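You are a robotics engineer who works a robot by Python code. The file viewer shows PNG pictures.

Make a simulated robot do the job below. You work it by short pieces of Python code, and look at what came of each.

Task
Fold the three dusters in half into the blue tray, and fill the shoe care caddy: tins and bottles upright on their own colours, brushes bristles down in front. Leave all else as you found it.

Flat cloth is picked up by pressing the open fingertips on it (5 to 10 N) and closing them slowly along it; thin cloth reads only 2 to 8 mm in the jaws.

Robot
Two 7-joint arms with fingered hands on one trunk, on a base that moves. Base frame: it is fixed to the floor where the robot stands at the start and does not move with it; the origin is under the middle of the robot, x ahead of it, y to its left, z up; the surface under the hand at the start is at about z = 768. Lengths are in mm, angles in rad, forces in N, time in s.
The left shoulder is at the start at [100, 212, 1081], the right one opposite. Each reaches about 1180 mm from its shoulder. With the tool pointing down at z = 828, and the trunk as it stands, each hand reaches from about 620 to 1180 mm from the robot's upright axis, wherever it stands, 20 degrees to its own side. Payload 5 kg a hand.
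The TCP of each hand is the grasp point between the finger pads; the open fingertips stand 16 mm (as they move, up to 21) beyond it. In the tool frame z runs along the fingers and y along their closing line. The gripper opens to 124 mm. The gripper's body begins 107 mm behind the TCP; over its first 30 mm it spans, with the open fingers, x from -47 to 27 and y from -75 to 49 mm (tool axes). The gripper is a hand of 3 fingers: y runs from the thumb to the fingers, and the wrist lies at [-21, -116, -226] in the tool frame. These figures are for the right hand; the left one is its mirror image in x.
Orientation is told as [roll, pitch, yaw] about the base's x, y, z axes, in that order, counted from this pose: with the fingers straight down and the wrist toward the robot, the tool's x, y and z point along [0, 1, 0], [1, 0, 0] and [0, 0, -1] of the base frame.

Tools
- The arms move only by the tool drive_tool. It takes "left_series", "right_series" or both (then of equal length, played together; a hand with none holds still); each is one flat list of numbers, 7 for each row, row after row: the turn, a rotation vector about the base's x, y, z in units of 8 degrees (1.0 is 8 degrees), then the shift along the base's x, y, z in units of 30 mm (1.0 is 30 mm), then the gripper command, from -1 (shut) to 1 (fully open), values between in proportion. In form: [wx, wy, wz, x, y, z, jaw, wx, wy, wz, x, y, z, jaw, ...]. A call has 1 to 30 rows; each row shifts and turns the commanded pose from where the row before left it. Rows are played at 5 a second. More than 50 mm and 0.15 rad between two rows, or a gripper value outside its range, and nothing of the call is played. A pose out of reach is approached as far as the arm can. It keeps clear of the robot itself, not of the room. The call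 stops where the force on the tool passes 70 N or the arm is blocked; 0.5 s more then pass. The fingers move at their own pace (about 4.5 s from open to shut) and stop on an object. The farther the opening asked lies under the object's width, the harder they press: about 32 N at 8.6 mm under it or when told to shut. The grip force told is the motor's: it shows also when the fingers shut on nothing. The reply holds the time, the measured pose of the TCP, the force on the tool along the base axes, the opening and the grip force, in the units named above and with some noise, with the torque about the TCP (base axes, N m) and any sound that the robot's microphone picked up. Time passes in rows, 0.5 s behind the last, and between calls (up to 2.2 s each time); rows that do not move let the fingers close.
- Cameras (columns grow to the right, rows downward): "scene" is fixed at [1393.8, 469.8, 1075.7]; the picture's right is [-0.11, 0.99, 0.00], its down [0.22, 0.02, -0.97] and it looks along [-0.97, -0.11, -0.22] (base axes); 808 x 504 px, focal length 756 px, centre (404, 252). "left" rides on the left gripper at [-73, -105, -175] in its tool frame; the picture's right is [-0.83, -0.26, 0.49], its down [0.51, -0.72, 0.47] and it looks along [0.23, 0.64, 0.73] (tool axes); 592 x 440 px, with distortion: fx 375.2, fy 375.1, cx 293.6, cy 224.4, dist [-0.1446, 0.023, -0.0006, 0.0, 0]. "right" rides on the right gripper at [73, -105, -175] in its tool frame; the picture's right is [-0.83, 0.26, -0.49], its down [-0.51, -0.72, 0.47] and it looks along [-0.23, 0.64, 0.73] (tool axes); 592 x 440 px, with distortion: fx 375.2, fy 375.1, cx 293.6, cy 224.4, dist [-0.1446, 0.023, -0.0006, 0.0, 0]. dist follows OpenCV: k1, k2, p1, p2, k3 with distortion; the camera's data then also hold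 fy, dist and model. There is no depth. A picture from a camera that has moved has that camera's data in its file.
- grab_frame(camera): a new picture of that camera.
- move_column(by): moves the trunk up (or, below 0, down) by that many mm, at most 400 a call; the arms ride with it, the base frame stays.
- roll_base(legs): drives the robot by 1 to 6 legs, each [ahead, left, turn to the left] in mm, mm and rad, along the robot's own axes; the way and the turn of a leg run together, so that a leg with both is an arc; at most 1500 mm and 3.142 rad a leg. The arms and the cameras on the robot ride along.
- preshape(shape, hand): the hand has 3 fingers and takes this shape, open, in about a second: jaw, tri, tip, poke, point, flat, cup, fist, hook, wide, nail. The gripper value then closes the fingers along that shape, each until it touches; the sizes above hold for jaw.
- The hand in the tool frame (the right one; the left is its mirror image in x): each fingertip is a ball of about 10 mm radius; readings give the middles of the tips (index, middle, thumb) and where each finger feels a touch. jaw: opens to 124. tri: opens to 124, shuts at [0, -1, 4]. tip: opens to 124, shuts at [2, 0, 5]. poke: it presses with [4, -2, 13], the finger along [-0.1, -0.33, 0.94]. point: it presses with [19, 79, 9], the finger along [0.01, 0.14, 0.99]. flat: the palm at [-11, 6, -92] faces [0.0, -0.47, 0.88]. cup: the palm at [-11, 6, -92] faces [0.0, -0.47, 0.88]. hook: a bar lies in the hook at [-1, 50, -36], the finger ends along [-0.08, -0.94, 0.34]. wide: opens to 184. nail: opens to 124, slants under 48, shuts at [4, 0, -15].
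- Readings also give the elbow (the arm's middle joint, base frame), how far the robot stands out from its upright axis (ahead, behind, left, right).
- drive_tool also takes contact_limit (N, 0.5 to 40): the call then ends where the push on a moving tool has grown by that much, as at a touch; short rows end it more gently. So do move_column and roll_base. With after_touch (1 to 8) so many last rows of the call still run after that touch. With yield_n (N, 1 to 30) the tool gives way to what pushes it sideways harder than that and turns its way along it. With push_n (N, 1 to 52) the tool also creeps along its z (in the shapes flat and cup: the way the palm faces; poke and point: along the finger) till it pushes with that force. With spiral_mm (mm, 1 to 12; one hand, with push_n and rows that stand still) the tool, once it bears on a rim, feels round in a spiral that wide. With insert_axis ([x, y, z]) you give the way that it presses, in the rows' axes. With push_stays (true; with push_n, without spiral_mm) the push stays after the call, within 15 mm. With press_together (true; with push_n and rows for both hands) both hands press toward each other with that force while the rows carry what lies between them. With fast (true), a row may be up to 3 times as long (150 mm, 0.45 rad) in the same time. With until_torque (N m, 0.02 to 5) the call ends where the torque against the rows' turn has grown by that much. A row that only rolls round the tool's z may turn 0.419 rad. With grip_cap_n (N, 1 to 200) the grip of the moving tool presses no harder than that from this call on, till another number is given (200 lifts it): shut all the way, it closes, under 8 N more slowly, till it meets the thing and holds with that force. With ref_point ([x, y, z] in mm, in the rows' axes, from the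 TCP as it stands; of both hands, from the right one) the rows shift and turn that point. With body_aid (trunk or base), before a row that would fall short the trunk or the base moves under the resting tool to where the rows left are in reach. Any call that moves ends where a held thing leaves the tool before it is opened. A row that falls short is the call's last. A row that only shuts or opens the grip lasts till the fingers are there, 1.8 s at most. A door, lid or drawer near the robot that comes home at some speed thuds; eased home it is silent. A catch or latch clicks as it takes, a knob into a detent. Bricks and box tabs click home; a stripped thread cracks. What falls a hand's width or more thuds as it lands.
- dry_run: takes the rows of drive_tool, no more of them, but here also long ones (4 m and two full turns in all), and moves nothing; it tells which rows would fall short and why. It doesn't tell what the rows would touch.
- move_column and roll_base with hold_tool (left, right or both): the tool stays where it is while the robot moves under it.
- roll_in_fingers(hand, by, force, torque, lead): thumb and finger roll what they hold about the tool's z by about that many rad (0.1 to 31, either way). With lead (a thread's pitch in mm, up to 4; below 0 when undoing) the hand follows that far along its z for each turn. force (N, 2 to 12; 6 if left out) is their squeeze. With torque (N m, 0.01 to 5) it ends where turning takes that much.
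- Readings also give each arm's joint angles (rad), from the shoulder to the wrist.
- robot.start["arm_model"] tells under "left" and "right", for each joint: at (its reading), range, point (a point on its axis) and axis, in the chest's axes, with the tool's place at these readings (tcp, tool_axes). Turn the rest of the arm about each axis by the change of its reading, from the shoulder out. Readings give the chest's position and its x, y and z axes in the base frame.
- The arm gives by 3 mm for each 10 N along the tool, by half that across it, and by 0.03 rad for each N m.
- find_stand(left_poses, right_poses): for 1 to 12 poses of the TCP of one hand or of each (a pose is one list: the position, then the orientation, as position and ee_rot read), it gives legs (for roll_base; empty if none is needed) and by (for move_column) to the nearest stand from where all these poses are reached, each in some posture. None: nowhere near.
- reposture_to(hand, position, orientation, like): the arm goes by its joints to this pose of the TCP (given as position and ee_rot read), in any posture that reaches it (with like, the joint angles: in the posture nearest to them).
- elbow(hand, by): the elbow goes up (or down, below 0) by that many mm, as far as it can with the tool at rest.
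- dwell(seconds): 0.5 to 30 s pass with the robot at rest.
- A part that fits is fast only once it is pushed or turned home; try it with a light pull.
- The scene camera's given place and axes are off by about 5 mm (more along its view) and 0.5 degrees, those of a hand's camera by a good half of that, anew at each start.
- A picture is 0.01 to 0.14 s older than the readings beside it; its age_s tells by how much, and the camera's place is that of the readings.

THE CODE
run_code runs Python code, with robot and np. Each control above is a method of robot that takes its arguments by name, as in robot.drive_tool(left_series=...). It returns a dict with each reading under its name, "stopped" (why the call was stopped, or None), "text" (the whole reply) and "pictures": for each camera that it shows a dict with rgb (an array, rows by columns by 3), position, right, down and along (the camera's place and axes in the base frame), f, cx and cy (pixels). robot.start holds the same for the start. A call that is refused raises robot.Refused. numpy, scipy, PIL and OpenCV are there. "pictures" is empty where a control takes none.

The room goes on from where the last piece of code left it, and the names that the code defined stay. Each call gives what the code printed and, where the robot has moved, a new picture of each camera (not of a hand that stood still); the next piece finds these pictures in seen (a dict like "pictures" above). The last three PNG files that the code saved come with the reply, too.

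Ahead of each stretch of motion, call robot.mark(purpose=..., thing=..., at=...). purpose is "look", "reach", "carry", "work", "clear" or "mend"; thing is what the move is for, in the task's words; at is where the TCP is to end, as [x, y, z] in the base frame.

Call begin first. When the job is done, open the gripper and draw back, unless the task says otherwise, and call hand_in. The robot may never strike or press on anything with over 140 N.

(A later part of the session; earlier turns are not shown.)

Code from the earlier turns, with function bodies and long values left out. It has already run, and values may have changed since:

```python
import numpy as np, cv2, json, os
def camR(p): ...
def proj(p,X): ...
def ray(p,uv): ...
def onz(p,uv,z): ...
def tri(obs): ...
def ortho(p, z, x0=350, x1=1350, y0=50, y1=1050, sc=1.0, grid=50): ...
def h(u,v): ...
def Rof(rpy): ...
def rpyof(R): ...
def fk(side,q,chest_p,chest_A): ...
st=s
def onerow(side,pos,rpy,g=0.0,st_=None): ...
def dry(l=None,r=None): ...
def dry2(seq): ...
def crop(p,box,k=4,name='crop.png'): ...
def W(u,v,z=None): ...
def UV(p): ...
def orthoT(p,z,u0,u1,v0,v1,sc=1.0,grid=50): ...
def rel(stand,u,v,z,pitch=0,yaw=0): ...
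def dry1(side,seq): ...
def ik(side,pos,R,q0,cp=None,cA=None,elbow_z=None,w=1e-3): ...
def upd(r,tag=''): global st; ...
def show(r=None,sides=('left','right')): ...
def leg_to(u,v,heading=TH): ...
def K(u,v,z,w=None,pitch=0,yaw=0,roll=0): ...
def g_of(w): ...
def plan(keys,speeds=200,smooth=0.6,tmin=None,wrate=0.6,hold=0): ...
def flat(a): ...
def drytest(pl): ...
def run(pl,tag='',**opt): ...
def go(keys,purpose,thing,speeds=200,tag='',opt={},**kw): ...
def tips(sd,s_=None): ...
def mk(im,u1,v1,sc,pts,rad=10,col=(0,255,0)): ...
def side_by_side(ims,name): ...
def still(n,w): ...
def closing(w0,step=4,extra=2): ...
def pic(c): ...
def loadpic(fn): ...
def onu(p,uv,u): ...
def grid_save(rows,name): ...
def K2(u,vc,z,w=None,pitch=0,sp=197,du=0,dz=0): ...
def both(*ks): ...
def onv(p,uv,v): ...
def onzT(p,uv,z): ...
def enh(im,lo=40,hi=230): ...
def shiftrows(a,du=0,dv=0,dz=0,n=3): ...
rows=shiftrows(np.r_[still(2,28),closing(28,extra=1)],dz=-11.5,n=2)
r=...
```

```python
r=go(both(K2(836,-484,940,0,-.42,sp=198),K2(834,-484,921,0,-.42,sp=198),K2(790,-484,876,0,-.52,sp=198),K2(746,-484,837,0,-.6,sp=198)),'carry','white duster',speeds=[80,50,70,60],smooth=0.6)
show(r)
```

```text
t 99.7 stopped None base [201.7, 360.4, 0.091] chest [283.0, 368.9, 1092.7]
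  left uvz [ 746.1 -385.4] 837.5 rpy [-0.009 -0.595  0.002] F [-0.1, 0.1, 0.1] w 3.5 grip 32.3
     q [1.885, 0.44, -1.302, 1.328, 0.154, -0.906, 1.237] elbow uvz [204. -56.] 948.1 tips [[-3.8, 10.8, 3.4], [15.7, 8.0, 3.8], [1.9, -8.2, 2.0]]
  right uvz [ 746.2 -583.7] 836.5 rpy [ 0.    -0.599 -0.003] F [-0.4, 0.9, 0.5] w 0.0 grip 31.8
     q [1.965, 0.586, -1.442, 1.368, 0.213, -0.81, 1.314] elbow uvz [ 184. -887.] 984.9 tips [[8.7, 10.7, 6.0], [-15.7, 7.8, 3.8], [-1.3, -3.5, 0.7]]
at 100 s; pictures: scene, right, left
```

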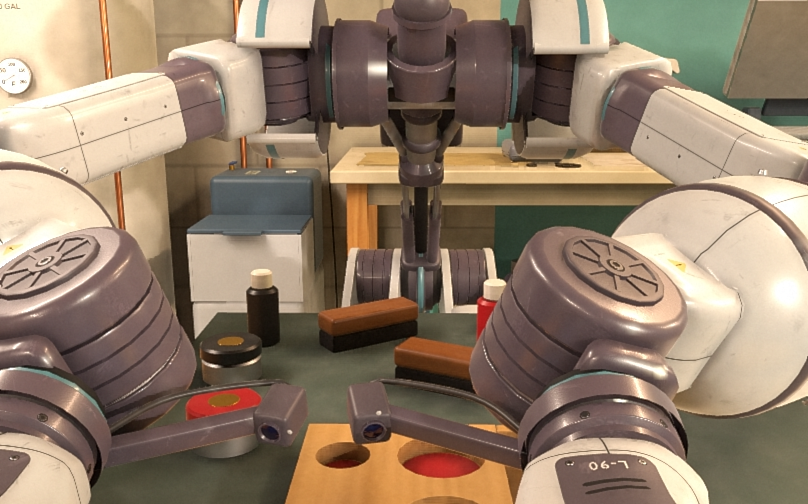

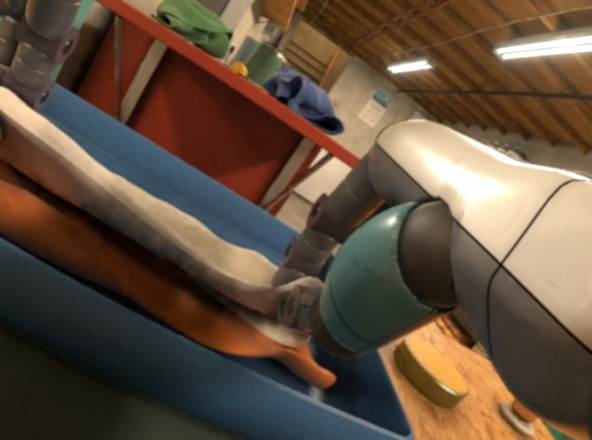

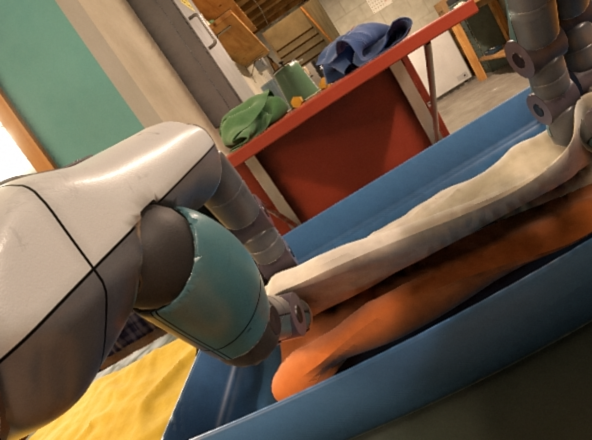

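```python
r=go(both(K2(738,-484,839,26,-.6,sp=198),K2(723,-484,852,26,-.58,sp=198),K2(702,-484,880,26,-.45,sp=202),K2(688,-478,935,44,-.1,sp=218)),'clear','white duster',speeds=[30,35,70,110],tmin=[1.3,.5,.3,.3],smooth=0.5)
show(r)
```

```text
t 104.4 stopped None base [201.8, 360.4, 0.091] chest [282.5, 369.0, 1093.8]
  left uvz [ 687.7 -368.9] 934.3 rpy [ 0.    -0.11  -0.003] F [-0.1, 0.1, -0.2] w 44.3 grip 0.1
     q [2.093, 0.424, -1.227, 1.269, 0.841, -1.285, 0.81] elbow uvz [224. -63.] 1043.1 tips [[-8.7, 32.6, 4.9], [16.5, 31.2, 5.4], [-0.2, -32.4, 3.0]]
  right uvz [ 687.8 -586.2] 935.2 rpy [-0.002 -0.103  0.009] F [0.0, 0.0, 0.3] w 41.6 grip 0.1
     q [2.215, 0.559, -1.442, 1.295, 1.023, -1.152, 0.805] elbow uvz [ 201. -876.] 1091.0 tips [[9.1, 30.5, 4.9], [-14.9, 32.1, 4.8], [-0.2, -33.7, 4.2]]
at 104 s; pictures: scene, right, left
```

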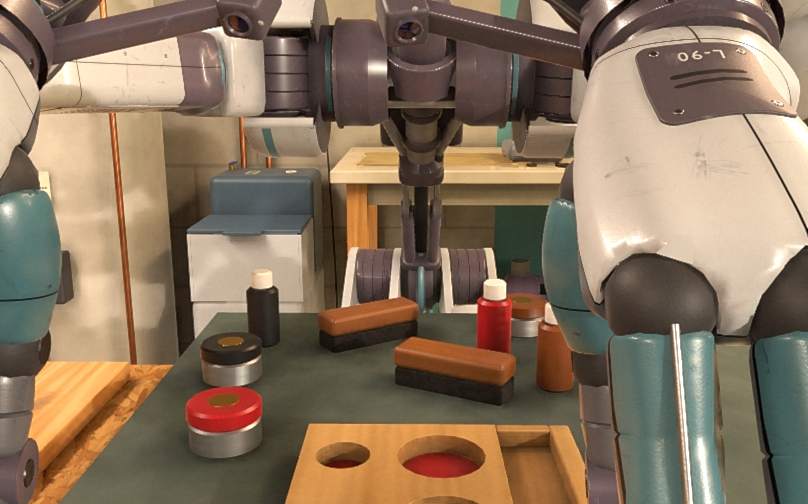

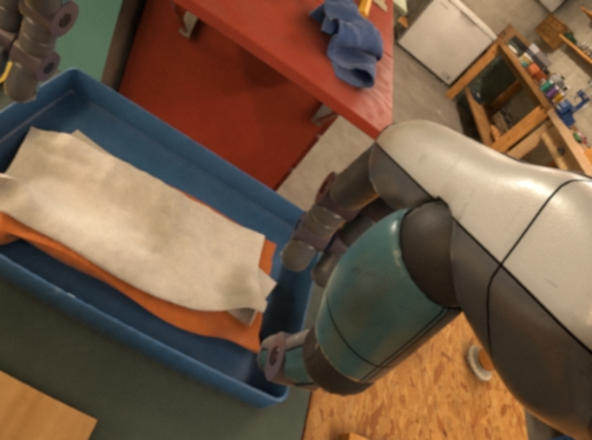

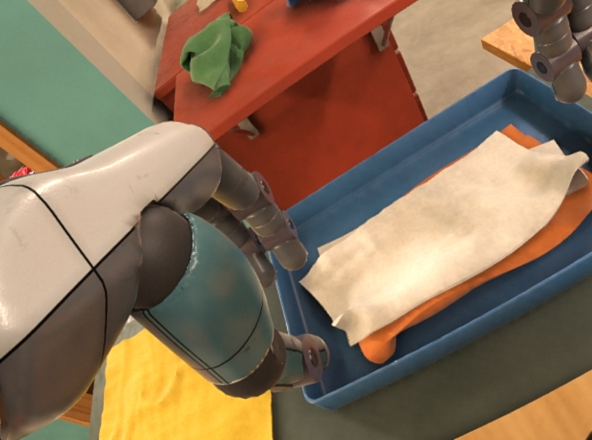

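```python
ims=[orthoT(seen[c],816,660,900,-660,-300,3.5,grid=50) for c in ('left','right')]
grid_save([[ims[0]],[ims[1]]],'both.png')
side_by_side([crop(seen['left'],(450,100,592,250),5,'t.png'),crop(seen['right'],(170,200,320,350),5,'t.png')],'c2.png')
side_by_side([crop(seen['left'],(280,220,430,370),5,'t.png'),crop(seen['right'],(0,100,150,250),5,'t.png')],'c3.png'); os.remove('t.png')
```

```text
at 104 s; pictures: both.png, c2.png, c3.png
```

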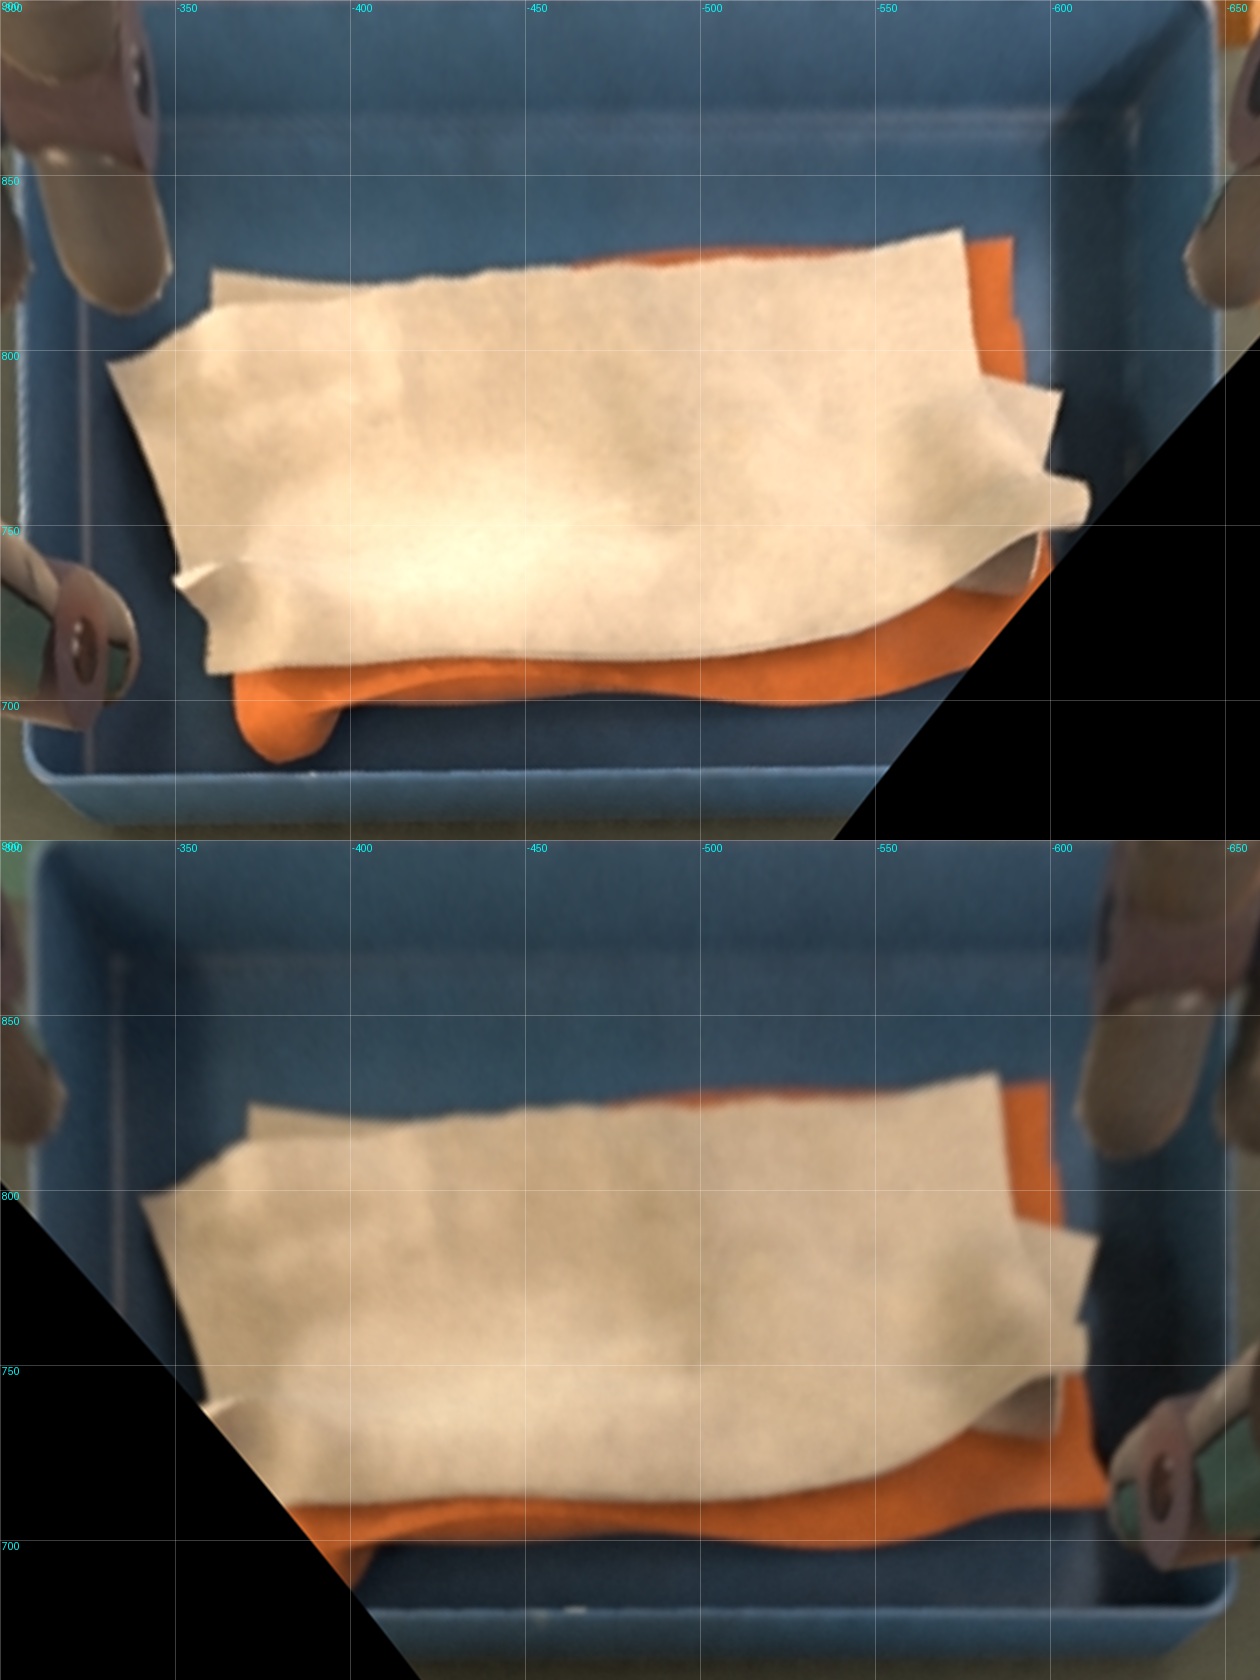

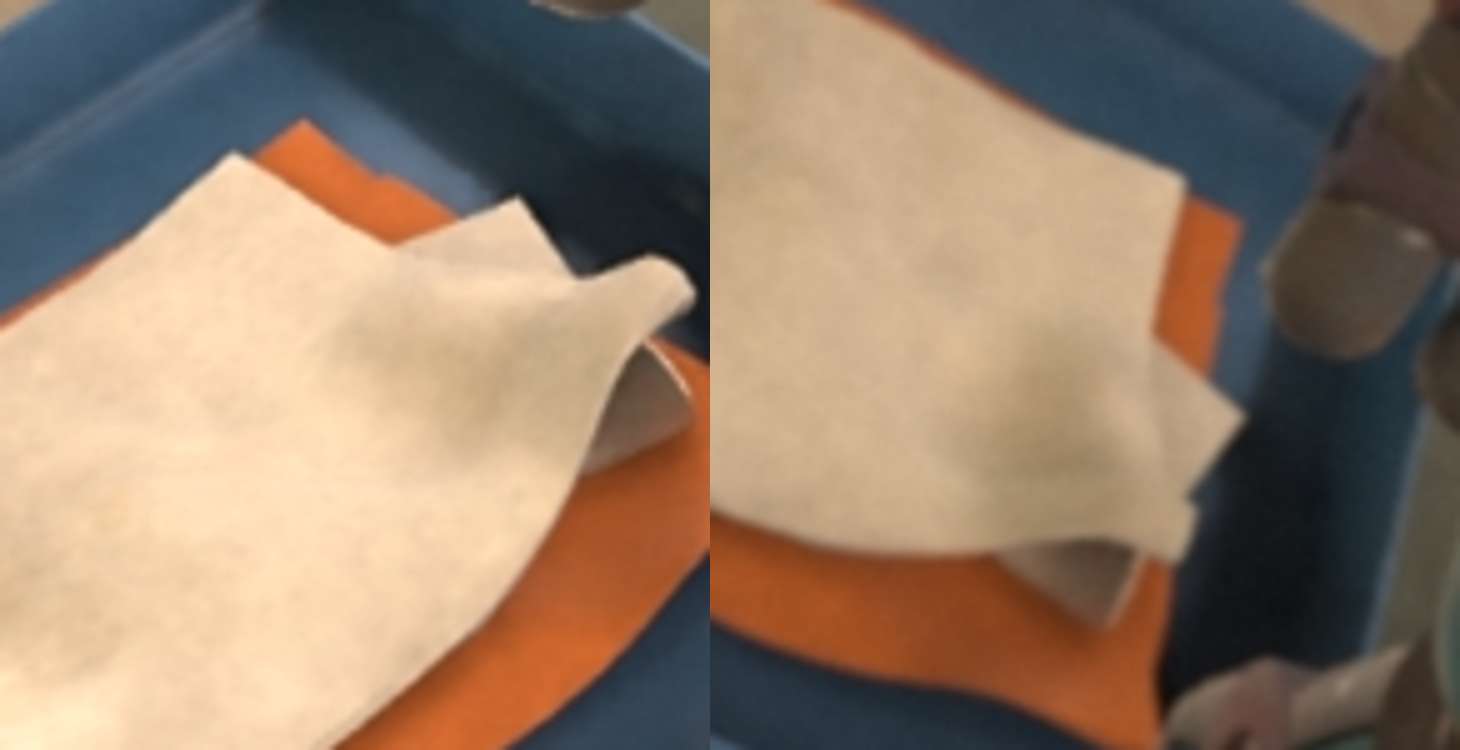

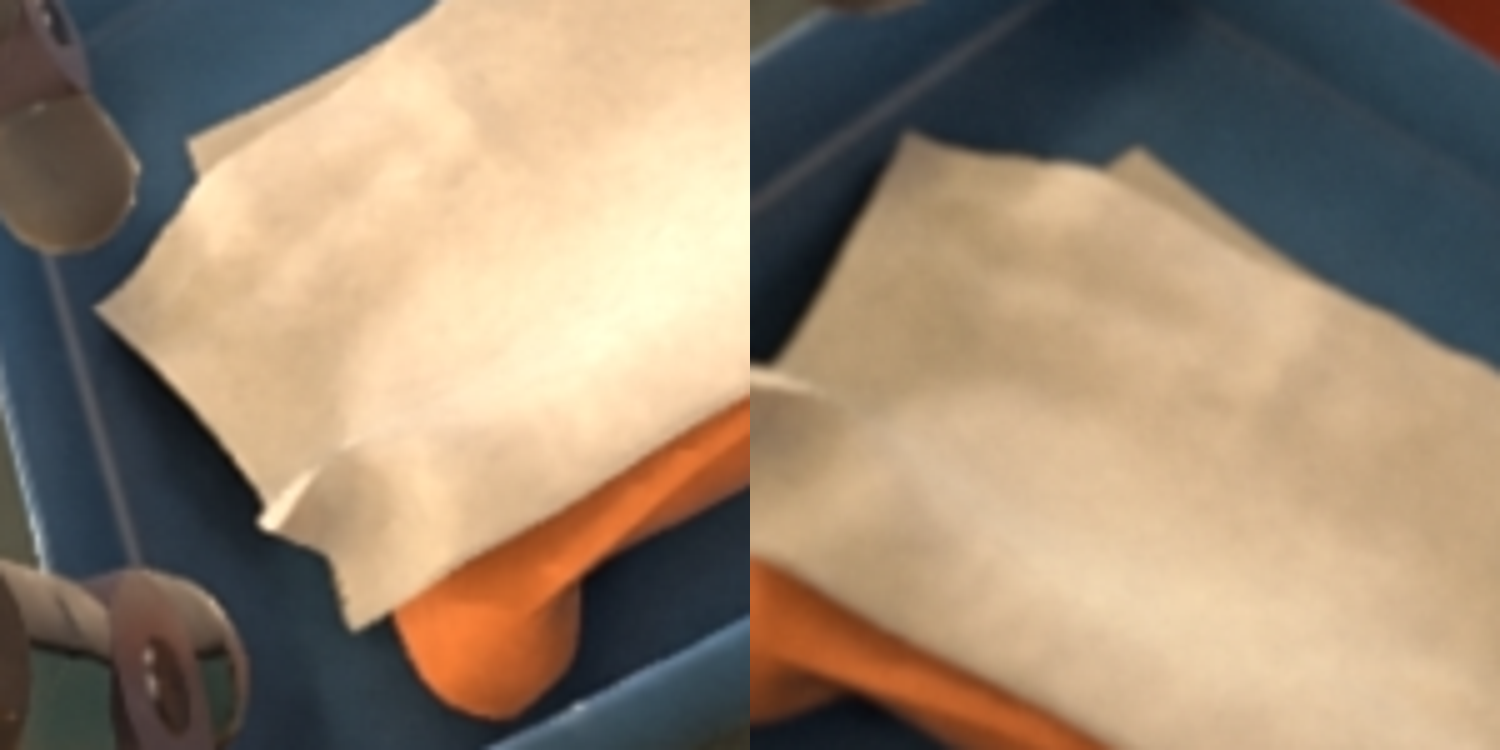

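```python
keys={'right':[K(800,-580,885,5,-.12),K(806,-579,845,5,-.12),K(803,-580,832,5,-.12),K(778,-587,831,5,-.12)]}
r=go(keys,'work','white duster',speeds=[100,70,35,25],smooth=0.4)
show(r,['right'])
Pl=pic('left')
orthoT(Pl,816,660,900,-660,-300,3.5,grid=50).save('both.png')
```

```text
t 108.6 stopped None base [201.8, 360.4, 0.091] chest [282.7, 369.0, 1092.9]
  right uvz [ 778.7 -588. ] 830.6 rpy [ 0.004 -0.12  -0.008] F [-0.1, 0.4, 0.1] w 4.9 grip 0.1
     q [2.112, 0.372, -1.456, 0.885, 1.014, -0.929, 0.665] elbow uvz [ 233. -793.] 1041.9 tips [[9.2, 12.5, 4.7], [-15.0, 12.1, 5.0], [-0.3, -13.2, 3.0]]
at 109 s; pictures: scene, right, both.png
```

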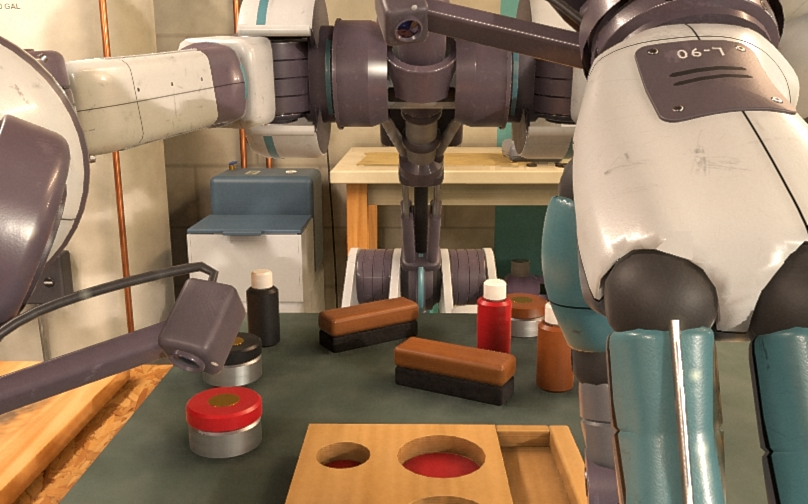

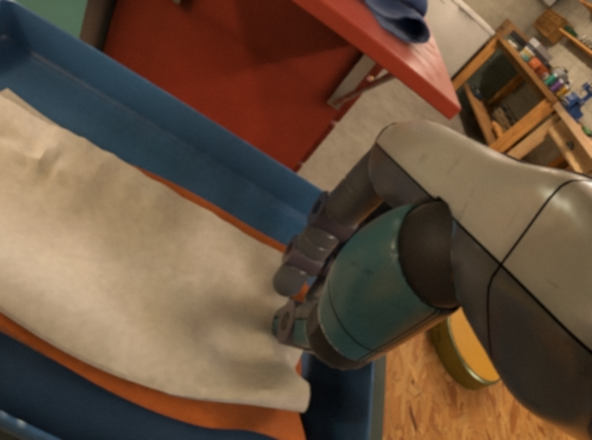

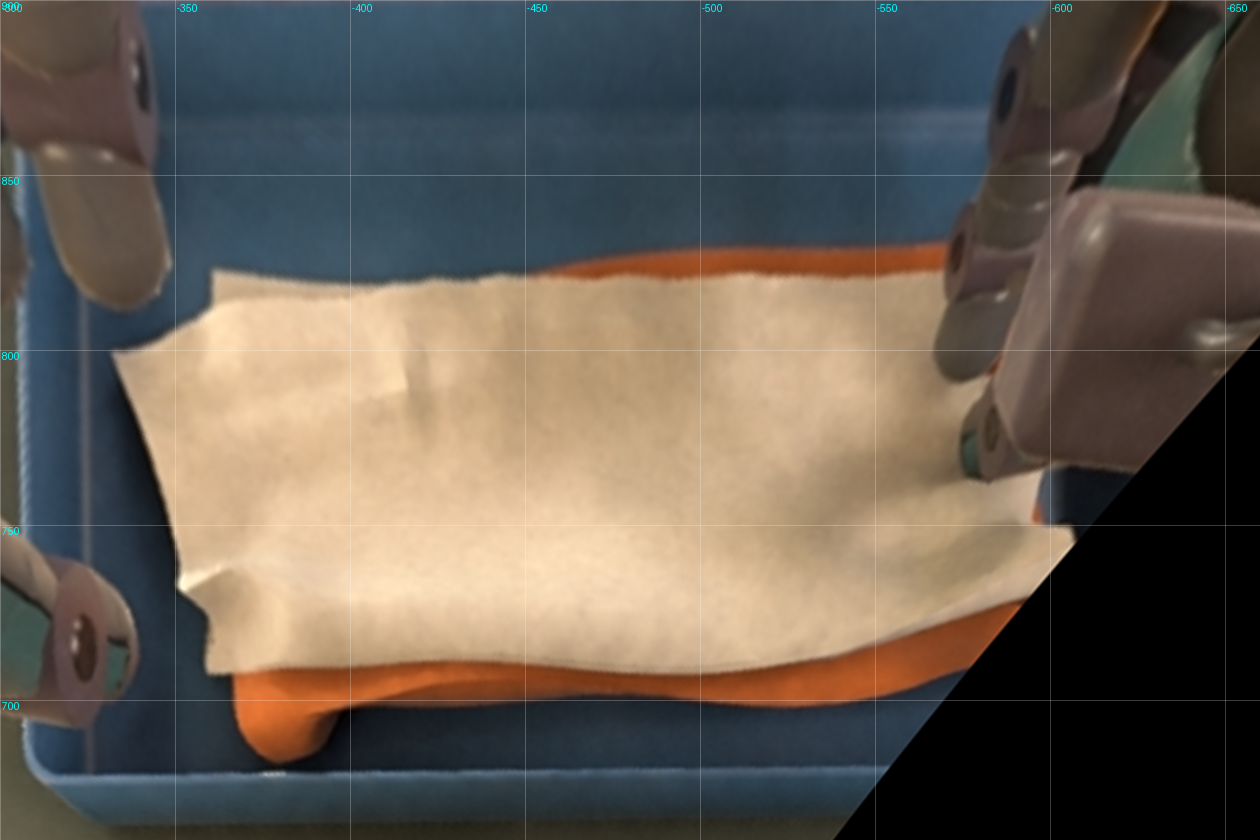

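```python
keys={'right':[K(777,-587,828,5,-.12),K(756,-591,828,5,-.12)]}
r=go(keys,'work','white duster',speeds=[15,22],smooth=0.4)
show(r,['right'])
Pl=pic('left'); Pr=pic('right')
grid_save([[orthoT(p,816,660,900,-660,-300,3,grid=50)] for p in (Pl,Pr)],'both.png')
```

```text
t 110.7 stopped None base [201.8, 360.4, 0.091] chest [282.7, 369.1, 1092.9]
  right uvz [ 756.2 -590.2] 828.2 rpy [ 0.004 -0.119  0.001] F [0.0, -0.1, 0.8] w 5.4 grip 0.1
     q [2.101, 0.433, -1.456, 1.011, 0.979, -0.956, 0.723] elbow uvz [ 224. -821.] 1038.0 tips [[9.2, 12.5, 4.7], [-15.0, 12.1, 5.0], [1.1, -12.0, 2.9]]
at 111 s; pictures: scene, right, both.png
```

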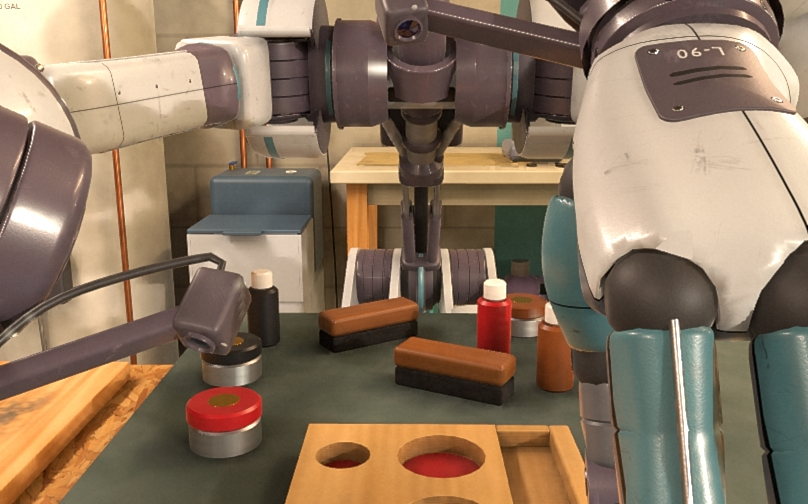

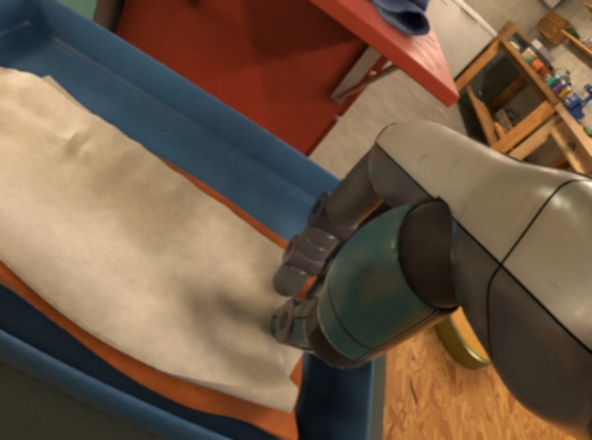

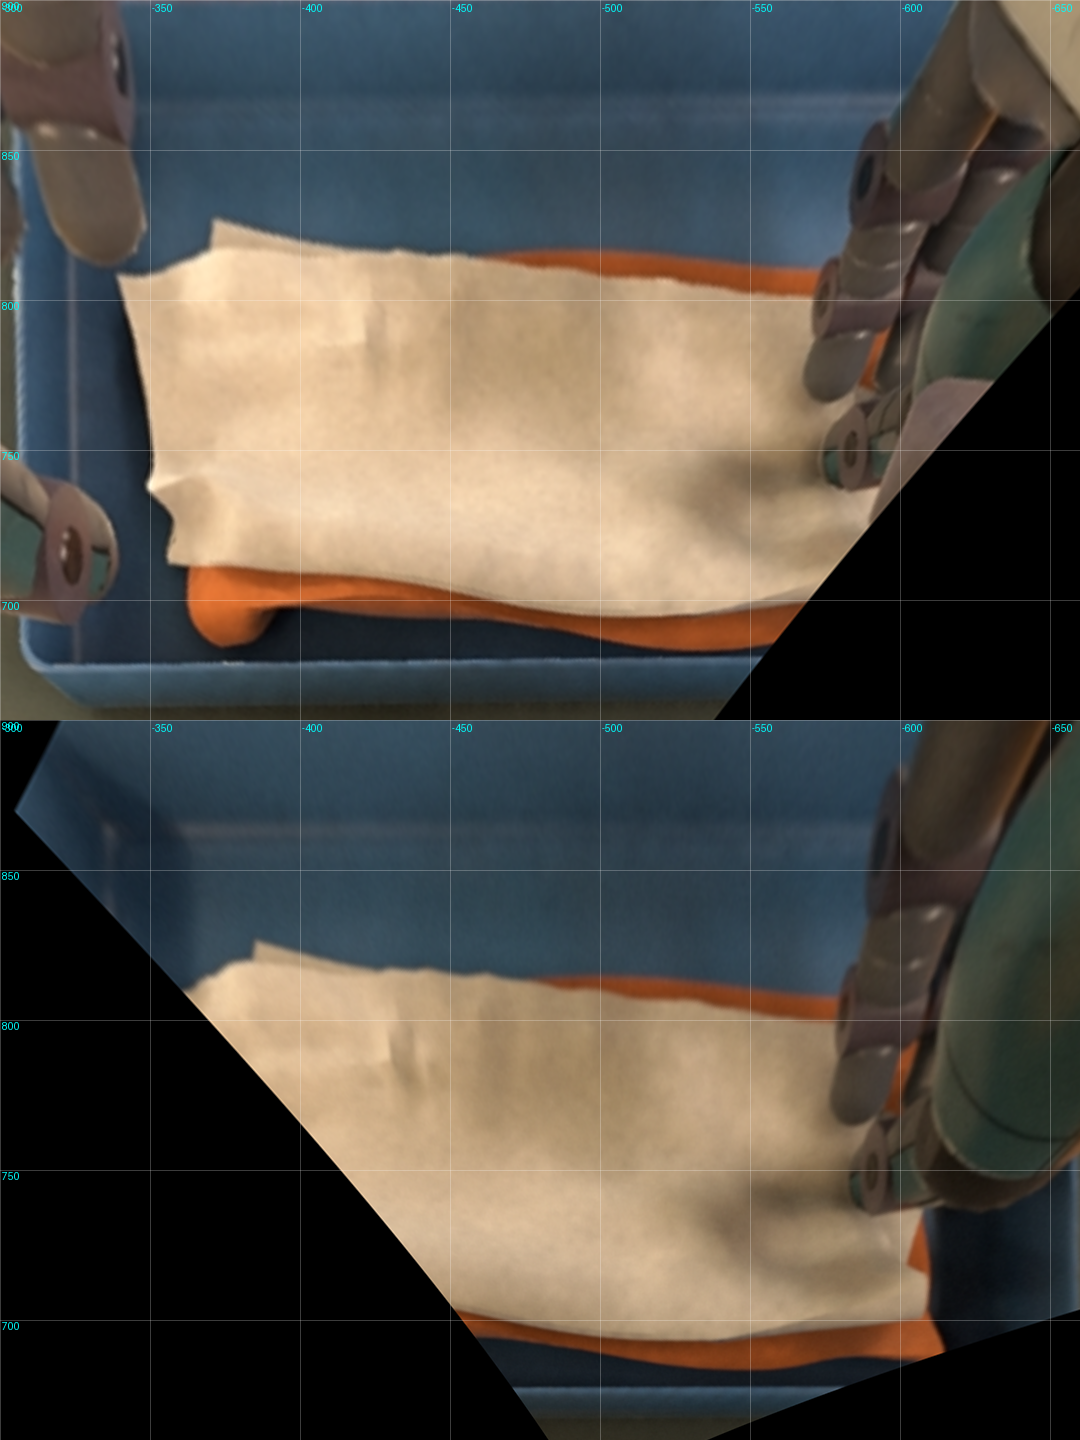

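```python
keys={'right':[K(755,-590,865,5,-.12),K(700,-590,935,40,-.1)]}
r=go(keys,'clear','white duster',speeds=[60,120],smooth=0.5)
show(r,['right'])
Pl=pic('left'); Pr=pic('right')
grid_save([[orthoT(p,814,660,900,-660,-300,3.5,grid=50)] for p in (Pl,Pr)],'both.png')
```

```text
t 113.0 stopped None base [201.8, 360.4, 0.091] chest [283.2, 369.1, 1092.1]
  right uvz [ 699.5 -591. ] 935.0 rpy [-0.007 -0.101  0.003] F [0.0, -0.1, 0.1] w 39.4 grip 0.1
     q [2.222, 0.541, -1.445, 1.25, 1.03, -1.145, 0.784] elbow uvz [ 205. -868.] 1090.8 tips [[8.7, 29.4, 4.4], [-15.2, 30.2, 5.4], [-0.6, -30.9, 4.3]]
at 113 s; pictures: scene, right, both.png
```

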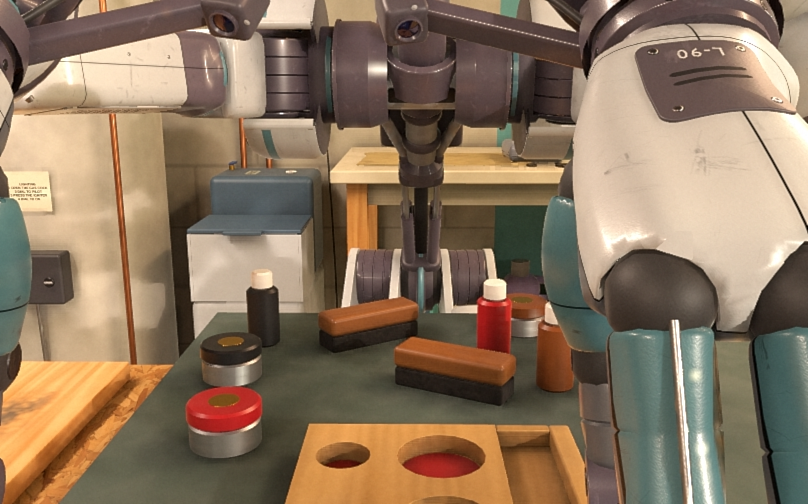

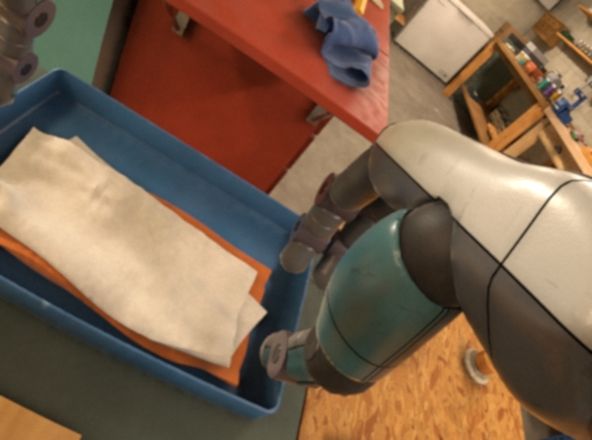

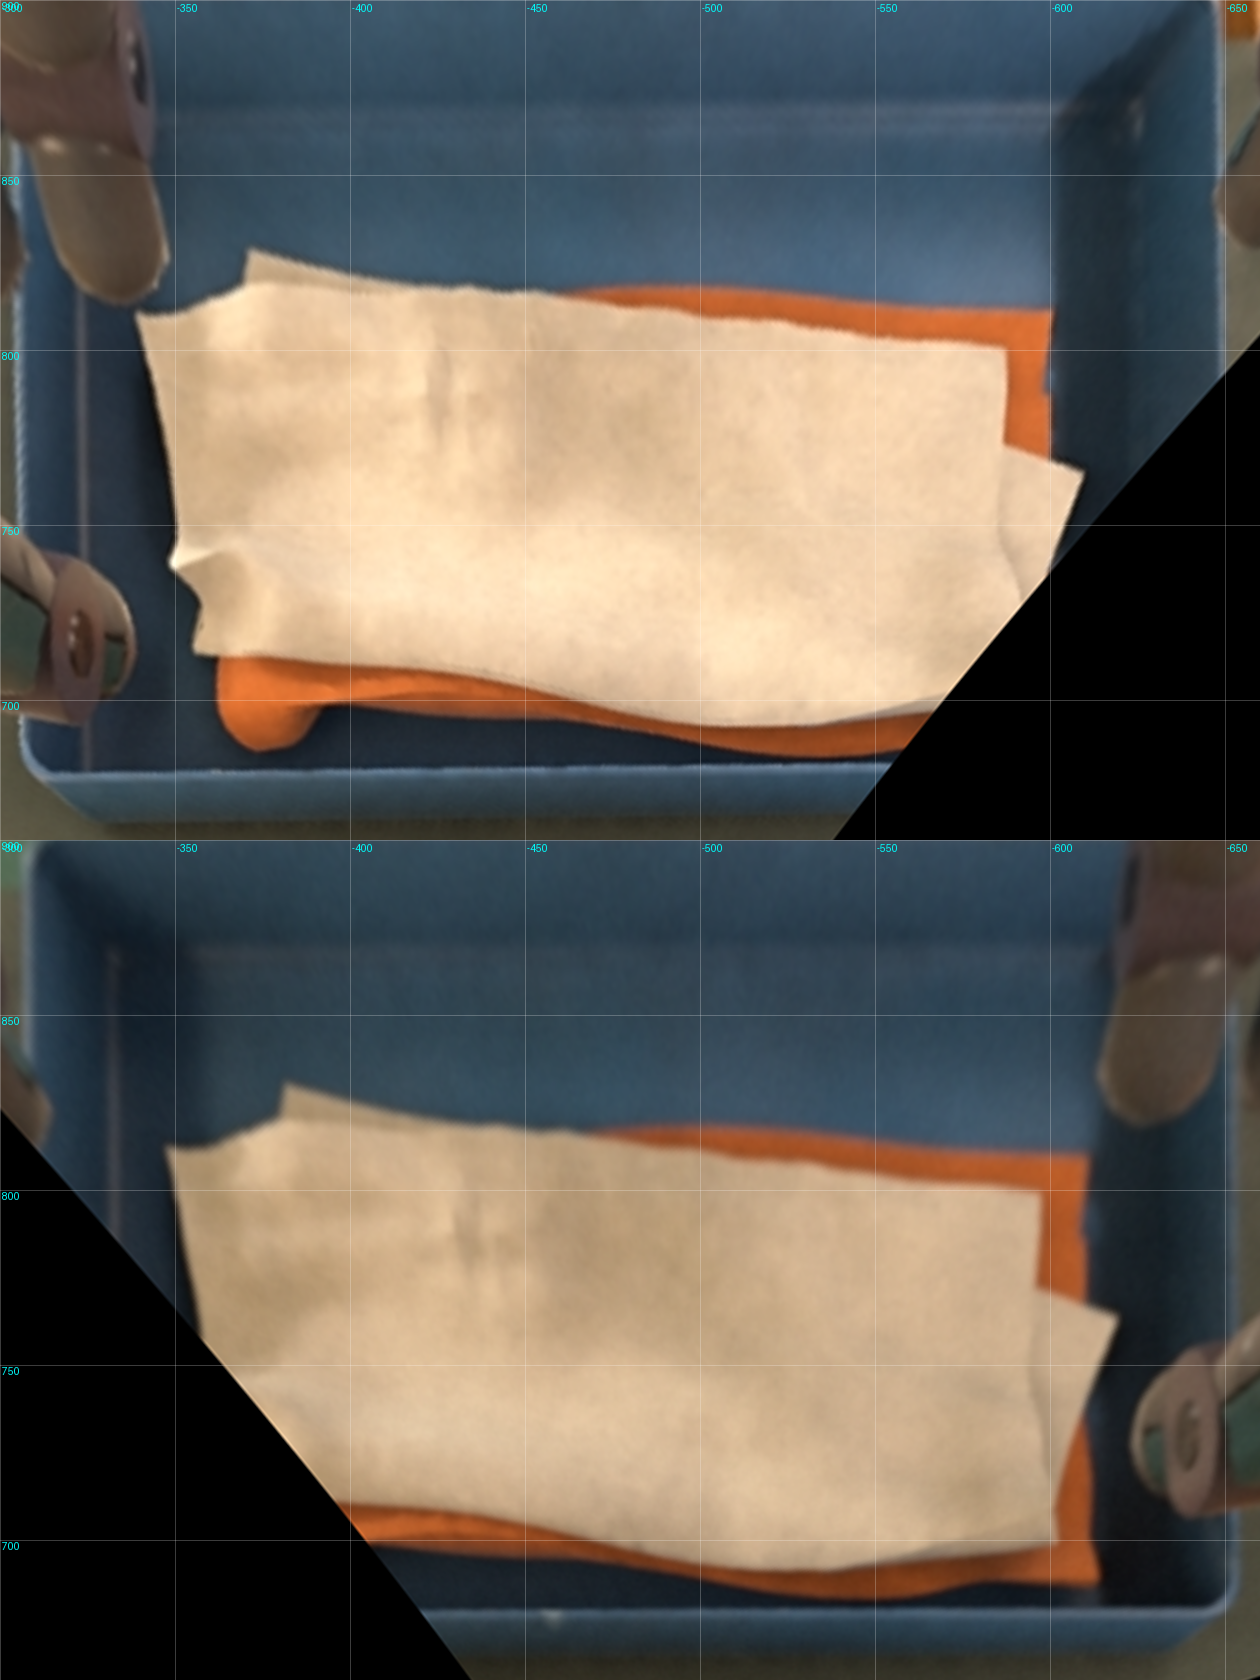

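```python
lg=leg_to(-312,-328); print(lg)
robot.mark(purpose='reach',thing='yellow duster',at=flat(W(743,-49,830)))
r=upd(robot.roll_base(legs=[lg])); print(UV(st['robot x, y, heading'][:2]),r['stopped'],r['time_s'])
keys={'left':[K(738,-70,905,56),K(743,-49,870,56),K(743,-49,832,56)],'right':[K(735,-275,905,56),K(739,-251,870,56),K(739,-251,832,56)]}
r=go(keys,'reach','yellow duster',speeds=[200,140,70],smooth=0.6)
show(r)
```

```text
[9.330179437571777, 114.51078793295015, -0.0010000000000000009]
[-312.76701341 -326.00839762] None 114.8
t 118.3 stopped None base [197.1, 476.4, 0.092] chest [282.1, 483.1, 1092.7]
  left uvz [743.2 -48. ] 832.2 rpy [0.    0.    0.001] F [0.0, 0.1, 0.1] w 54.0 grip 0.1
     q [2.004, 0.546, -1.176, 0.977, 1.014, -1.108, 0.422] elbow uvz [206. 104.] 1008.1 tips [[-9.1, 38.9, 5.5], [16.0, 37.1, 5.7], [0.4, -38.2, 3.0]]
  right uvz [ 739.3 -250.4] 832.6 rpy [ 0.    -0.001 -0.001] F [-0.2, -0.1, -0.1] w 55.1 grip 0.1
     q [2.14, 0.056, -1.468, 0.77, 1.002, -1.114, 0.81] elbow uvz [ 264. -531.] 1053.0 tips [[8.5, 37.0, 5.4], [-16.0, 38.2, 4.9], [0.4, -38.3, 4.7]]
at 118 s; pictures: scene, right, left
```

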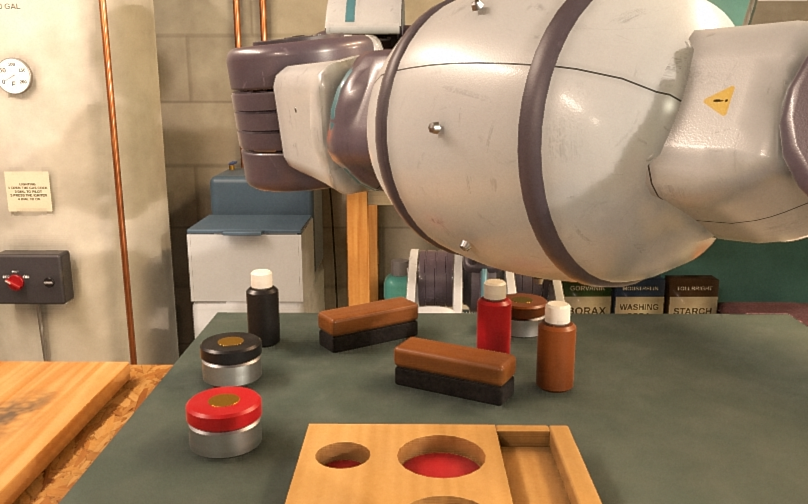

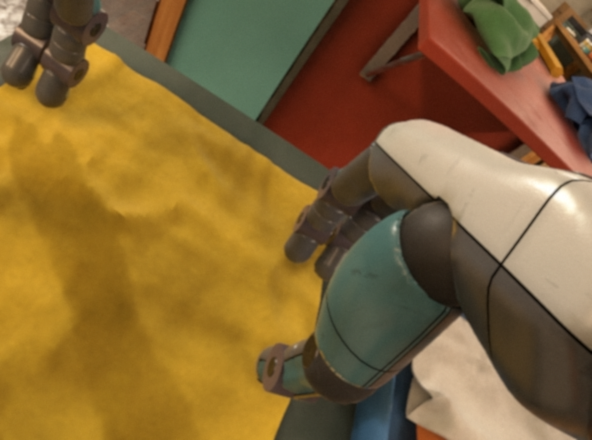

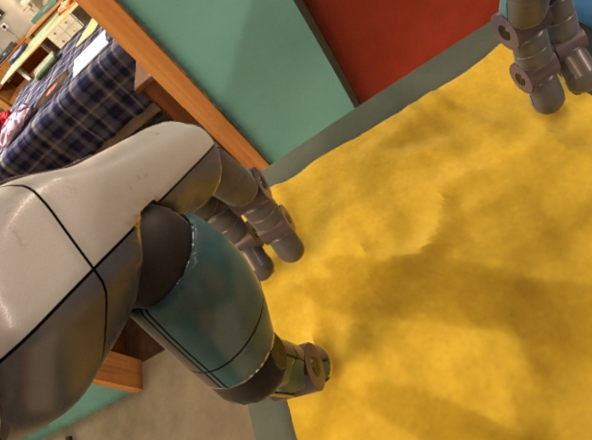

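```python
tp=np.r_[UV(tips('left')),UV(tips('right'))]
side_by_side([mk(orthoT(seen[c],804,600,920,-330,20,2.2),920,20,2.2,tp) for c in ('left','right')],'both.png')
```

```text
at 118 s; pictures: both.png
```

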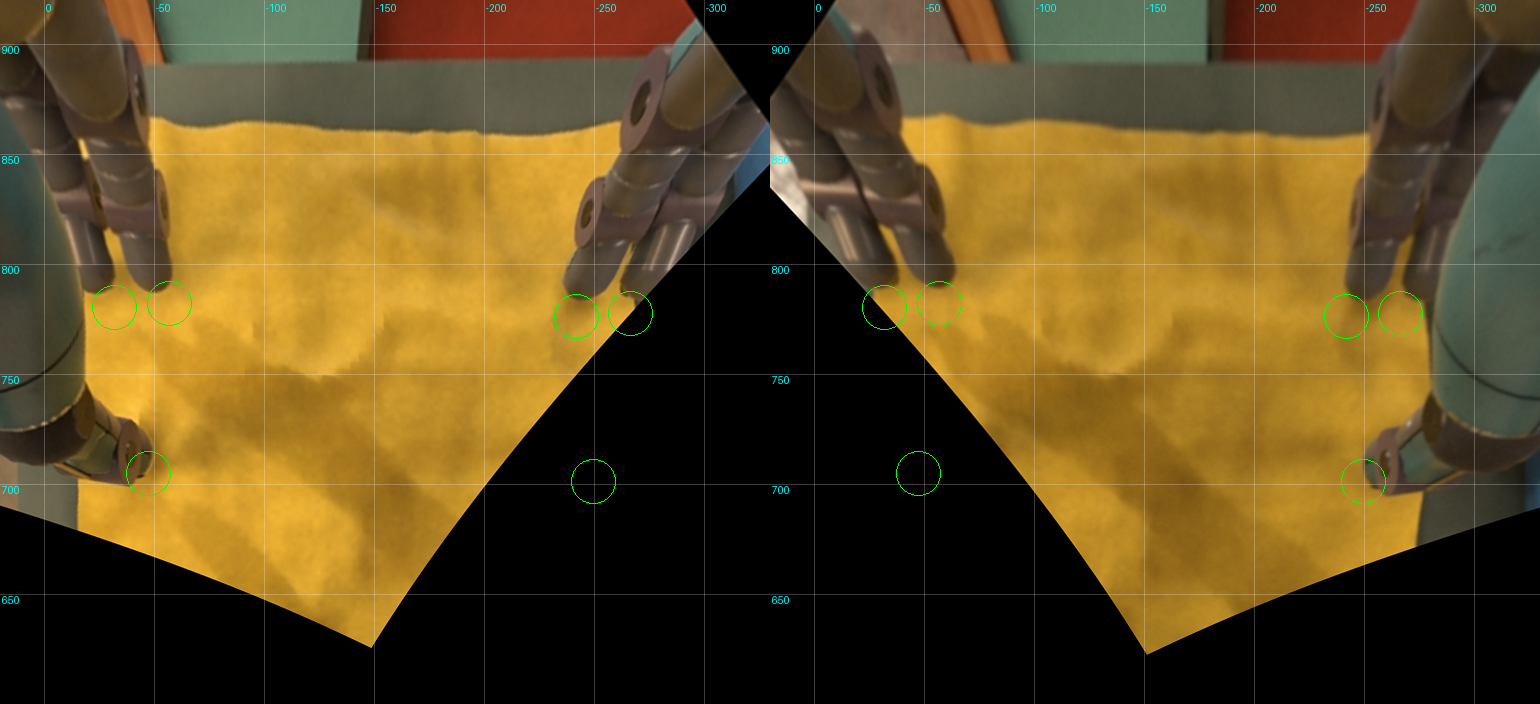

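```python
robot.mark(purpose='work',thing='yellow duster',at=flat(W(740,-48,818)))
rows=np.r_[still(9,56),closing(56,extra=1)]
r=run({'left':shiftrows(rows,du=-3,dv=1,n=2),'right':shiftrows(rows,du=-4.5,n=2)},push_n=7)
show(r)
if r['stopped'] and 'left the tool' in r['stopped'] and max(st['left_width'],st['right_width'])>10:
    wl,wr=st['left_width'],st['right_width']; a,b=closing(wl,extra=1),closing(wr,extra=1); n=max(len(a),len(b))+2
    r=run({'left':np.r_[still(n-len(a),wl),a],'right':np.r_[still(n-len(b),wr),b]},push_n=7); show(r)
```

```text
t 126.6 stopped None base [197.1, 476.4, 0.092] chest [280.4, 483.2, 1092.7]
  left uvz [739.8 -47. ] 818.3 rpy [-0.004 -0.009  0.001] F [1.8, -0.5, 8.1] w 6.2 grip 31.8
     q [1.979, 0.553, -1.169, 0.993, 0.998, -1.089, 0.433] elbow uvz [203. 107.] 998.0 tips [[-8.8, 9.8, 2.5], [15.3, 7.2, 1.4], [-0.5, -1.4, -0.9]]
  right uvz [ 733.9 -248.5] 817.7 rpy [ 0.002 -0.009  0.001] F [-0.2, 3.2, 6.9] w 5.1 grip 32.0
     q [2.119, 0.068, -1.468, 0.799, 0.972, -1.105, 0.836] elbow uvz [ 264. -536.] 1042.1 tips [[5.4, 11.7, 3.5], [-16.3, 6.6, 2.0], [-0.1, -5.8, 1.3]]
   left_mean force [1.68, 0.19, 6.1]
   right_mean force [0.99, -0.07, 6.16]
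   right_touch [[10.4, 13.2, 16.0], None, None]
at 127 s; pictures: scene, right, left
```

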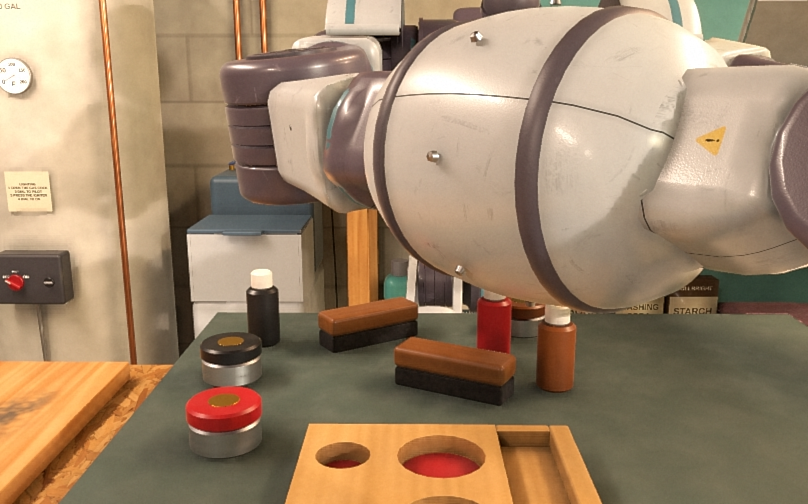

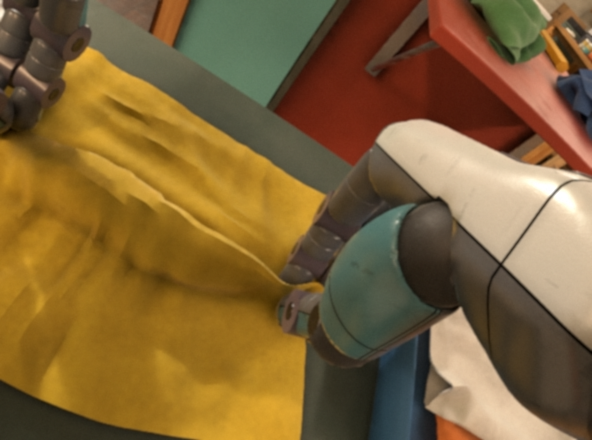

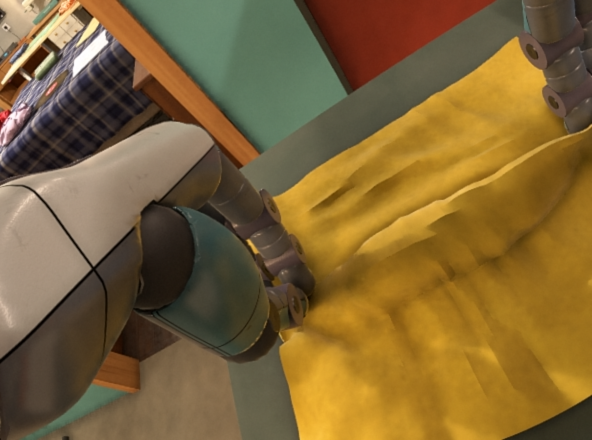

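```python
tp=np.r_[UV(tips('left')),UV(tips('right'))]
side_by_side([mk(orthoT(seen[c],804,600,920,-330,20,2.2),920,20,2.2,tp) for c in ('left','right')],'both.png')
side_by_side([crop(seen['left'],(220,180,420,380),4,'t.png'),crop(seen['right'],(0,40,200,240),4,'t.png')],'c2.png'); os.remove('t.png')
```

```text
at 127 s; pictures: both.png, c2.png
```

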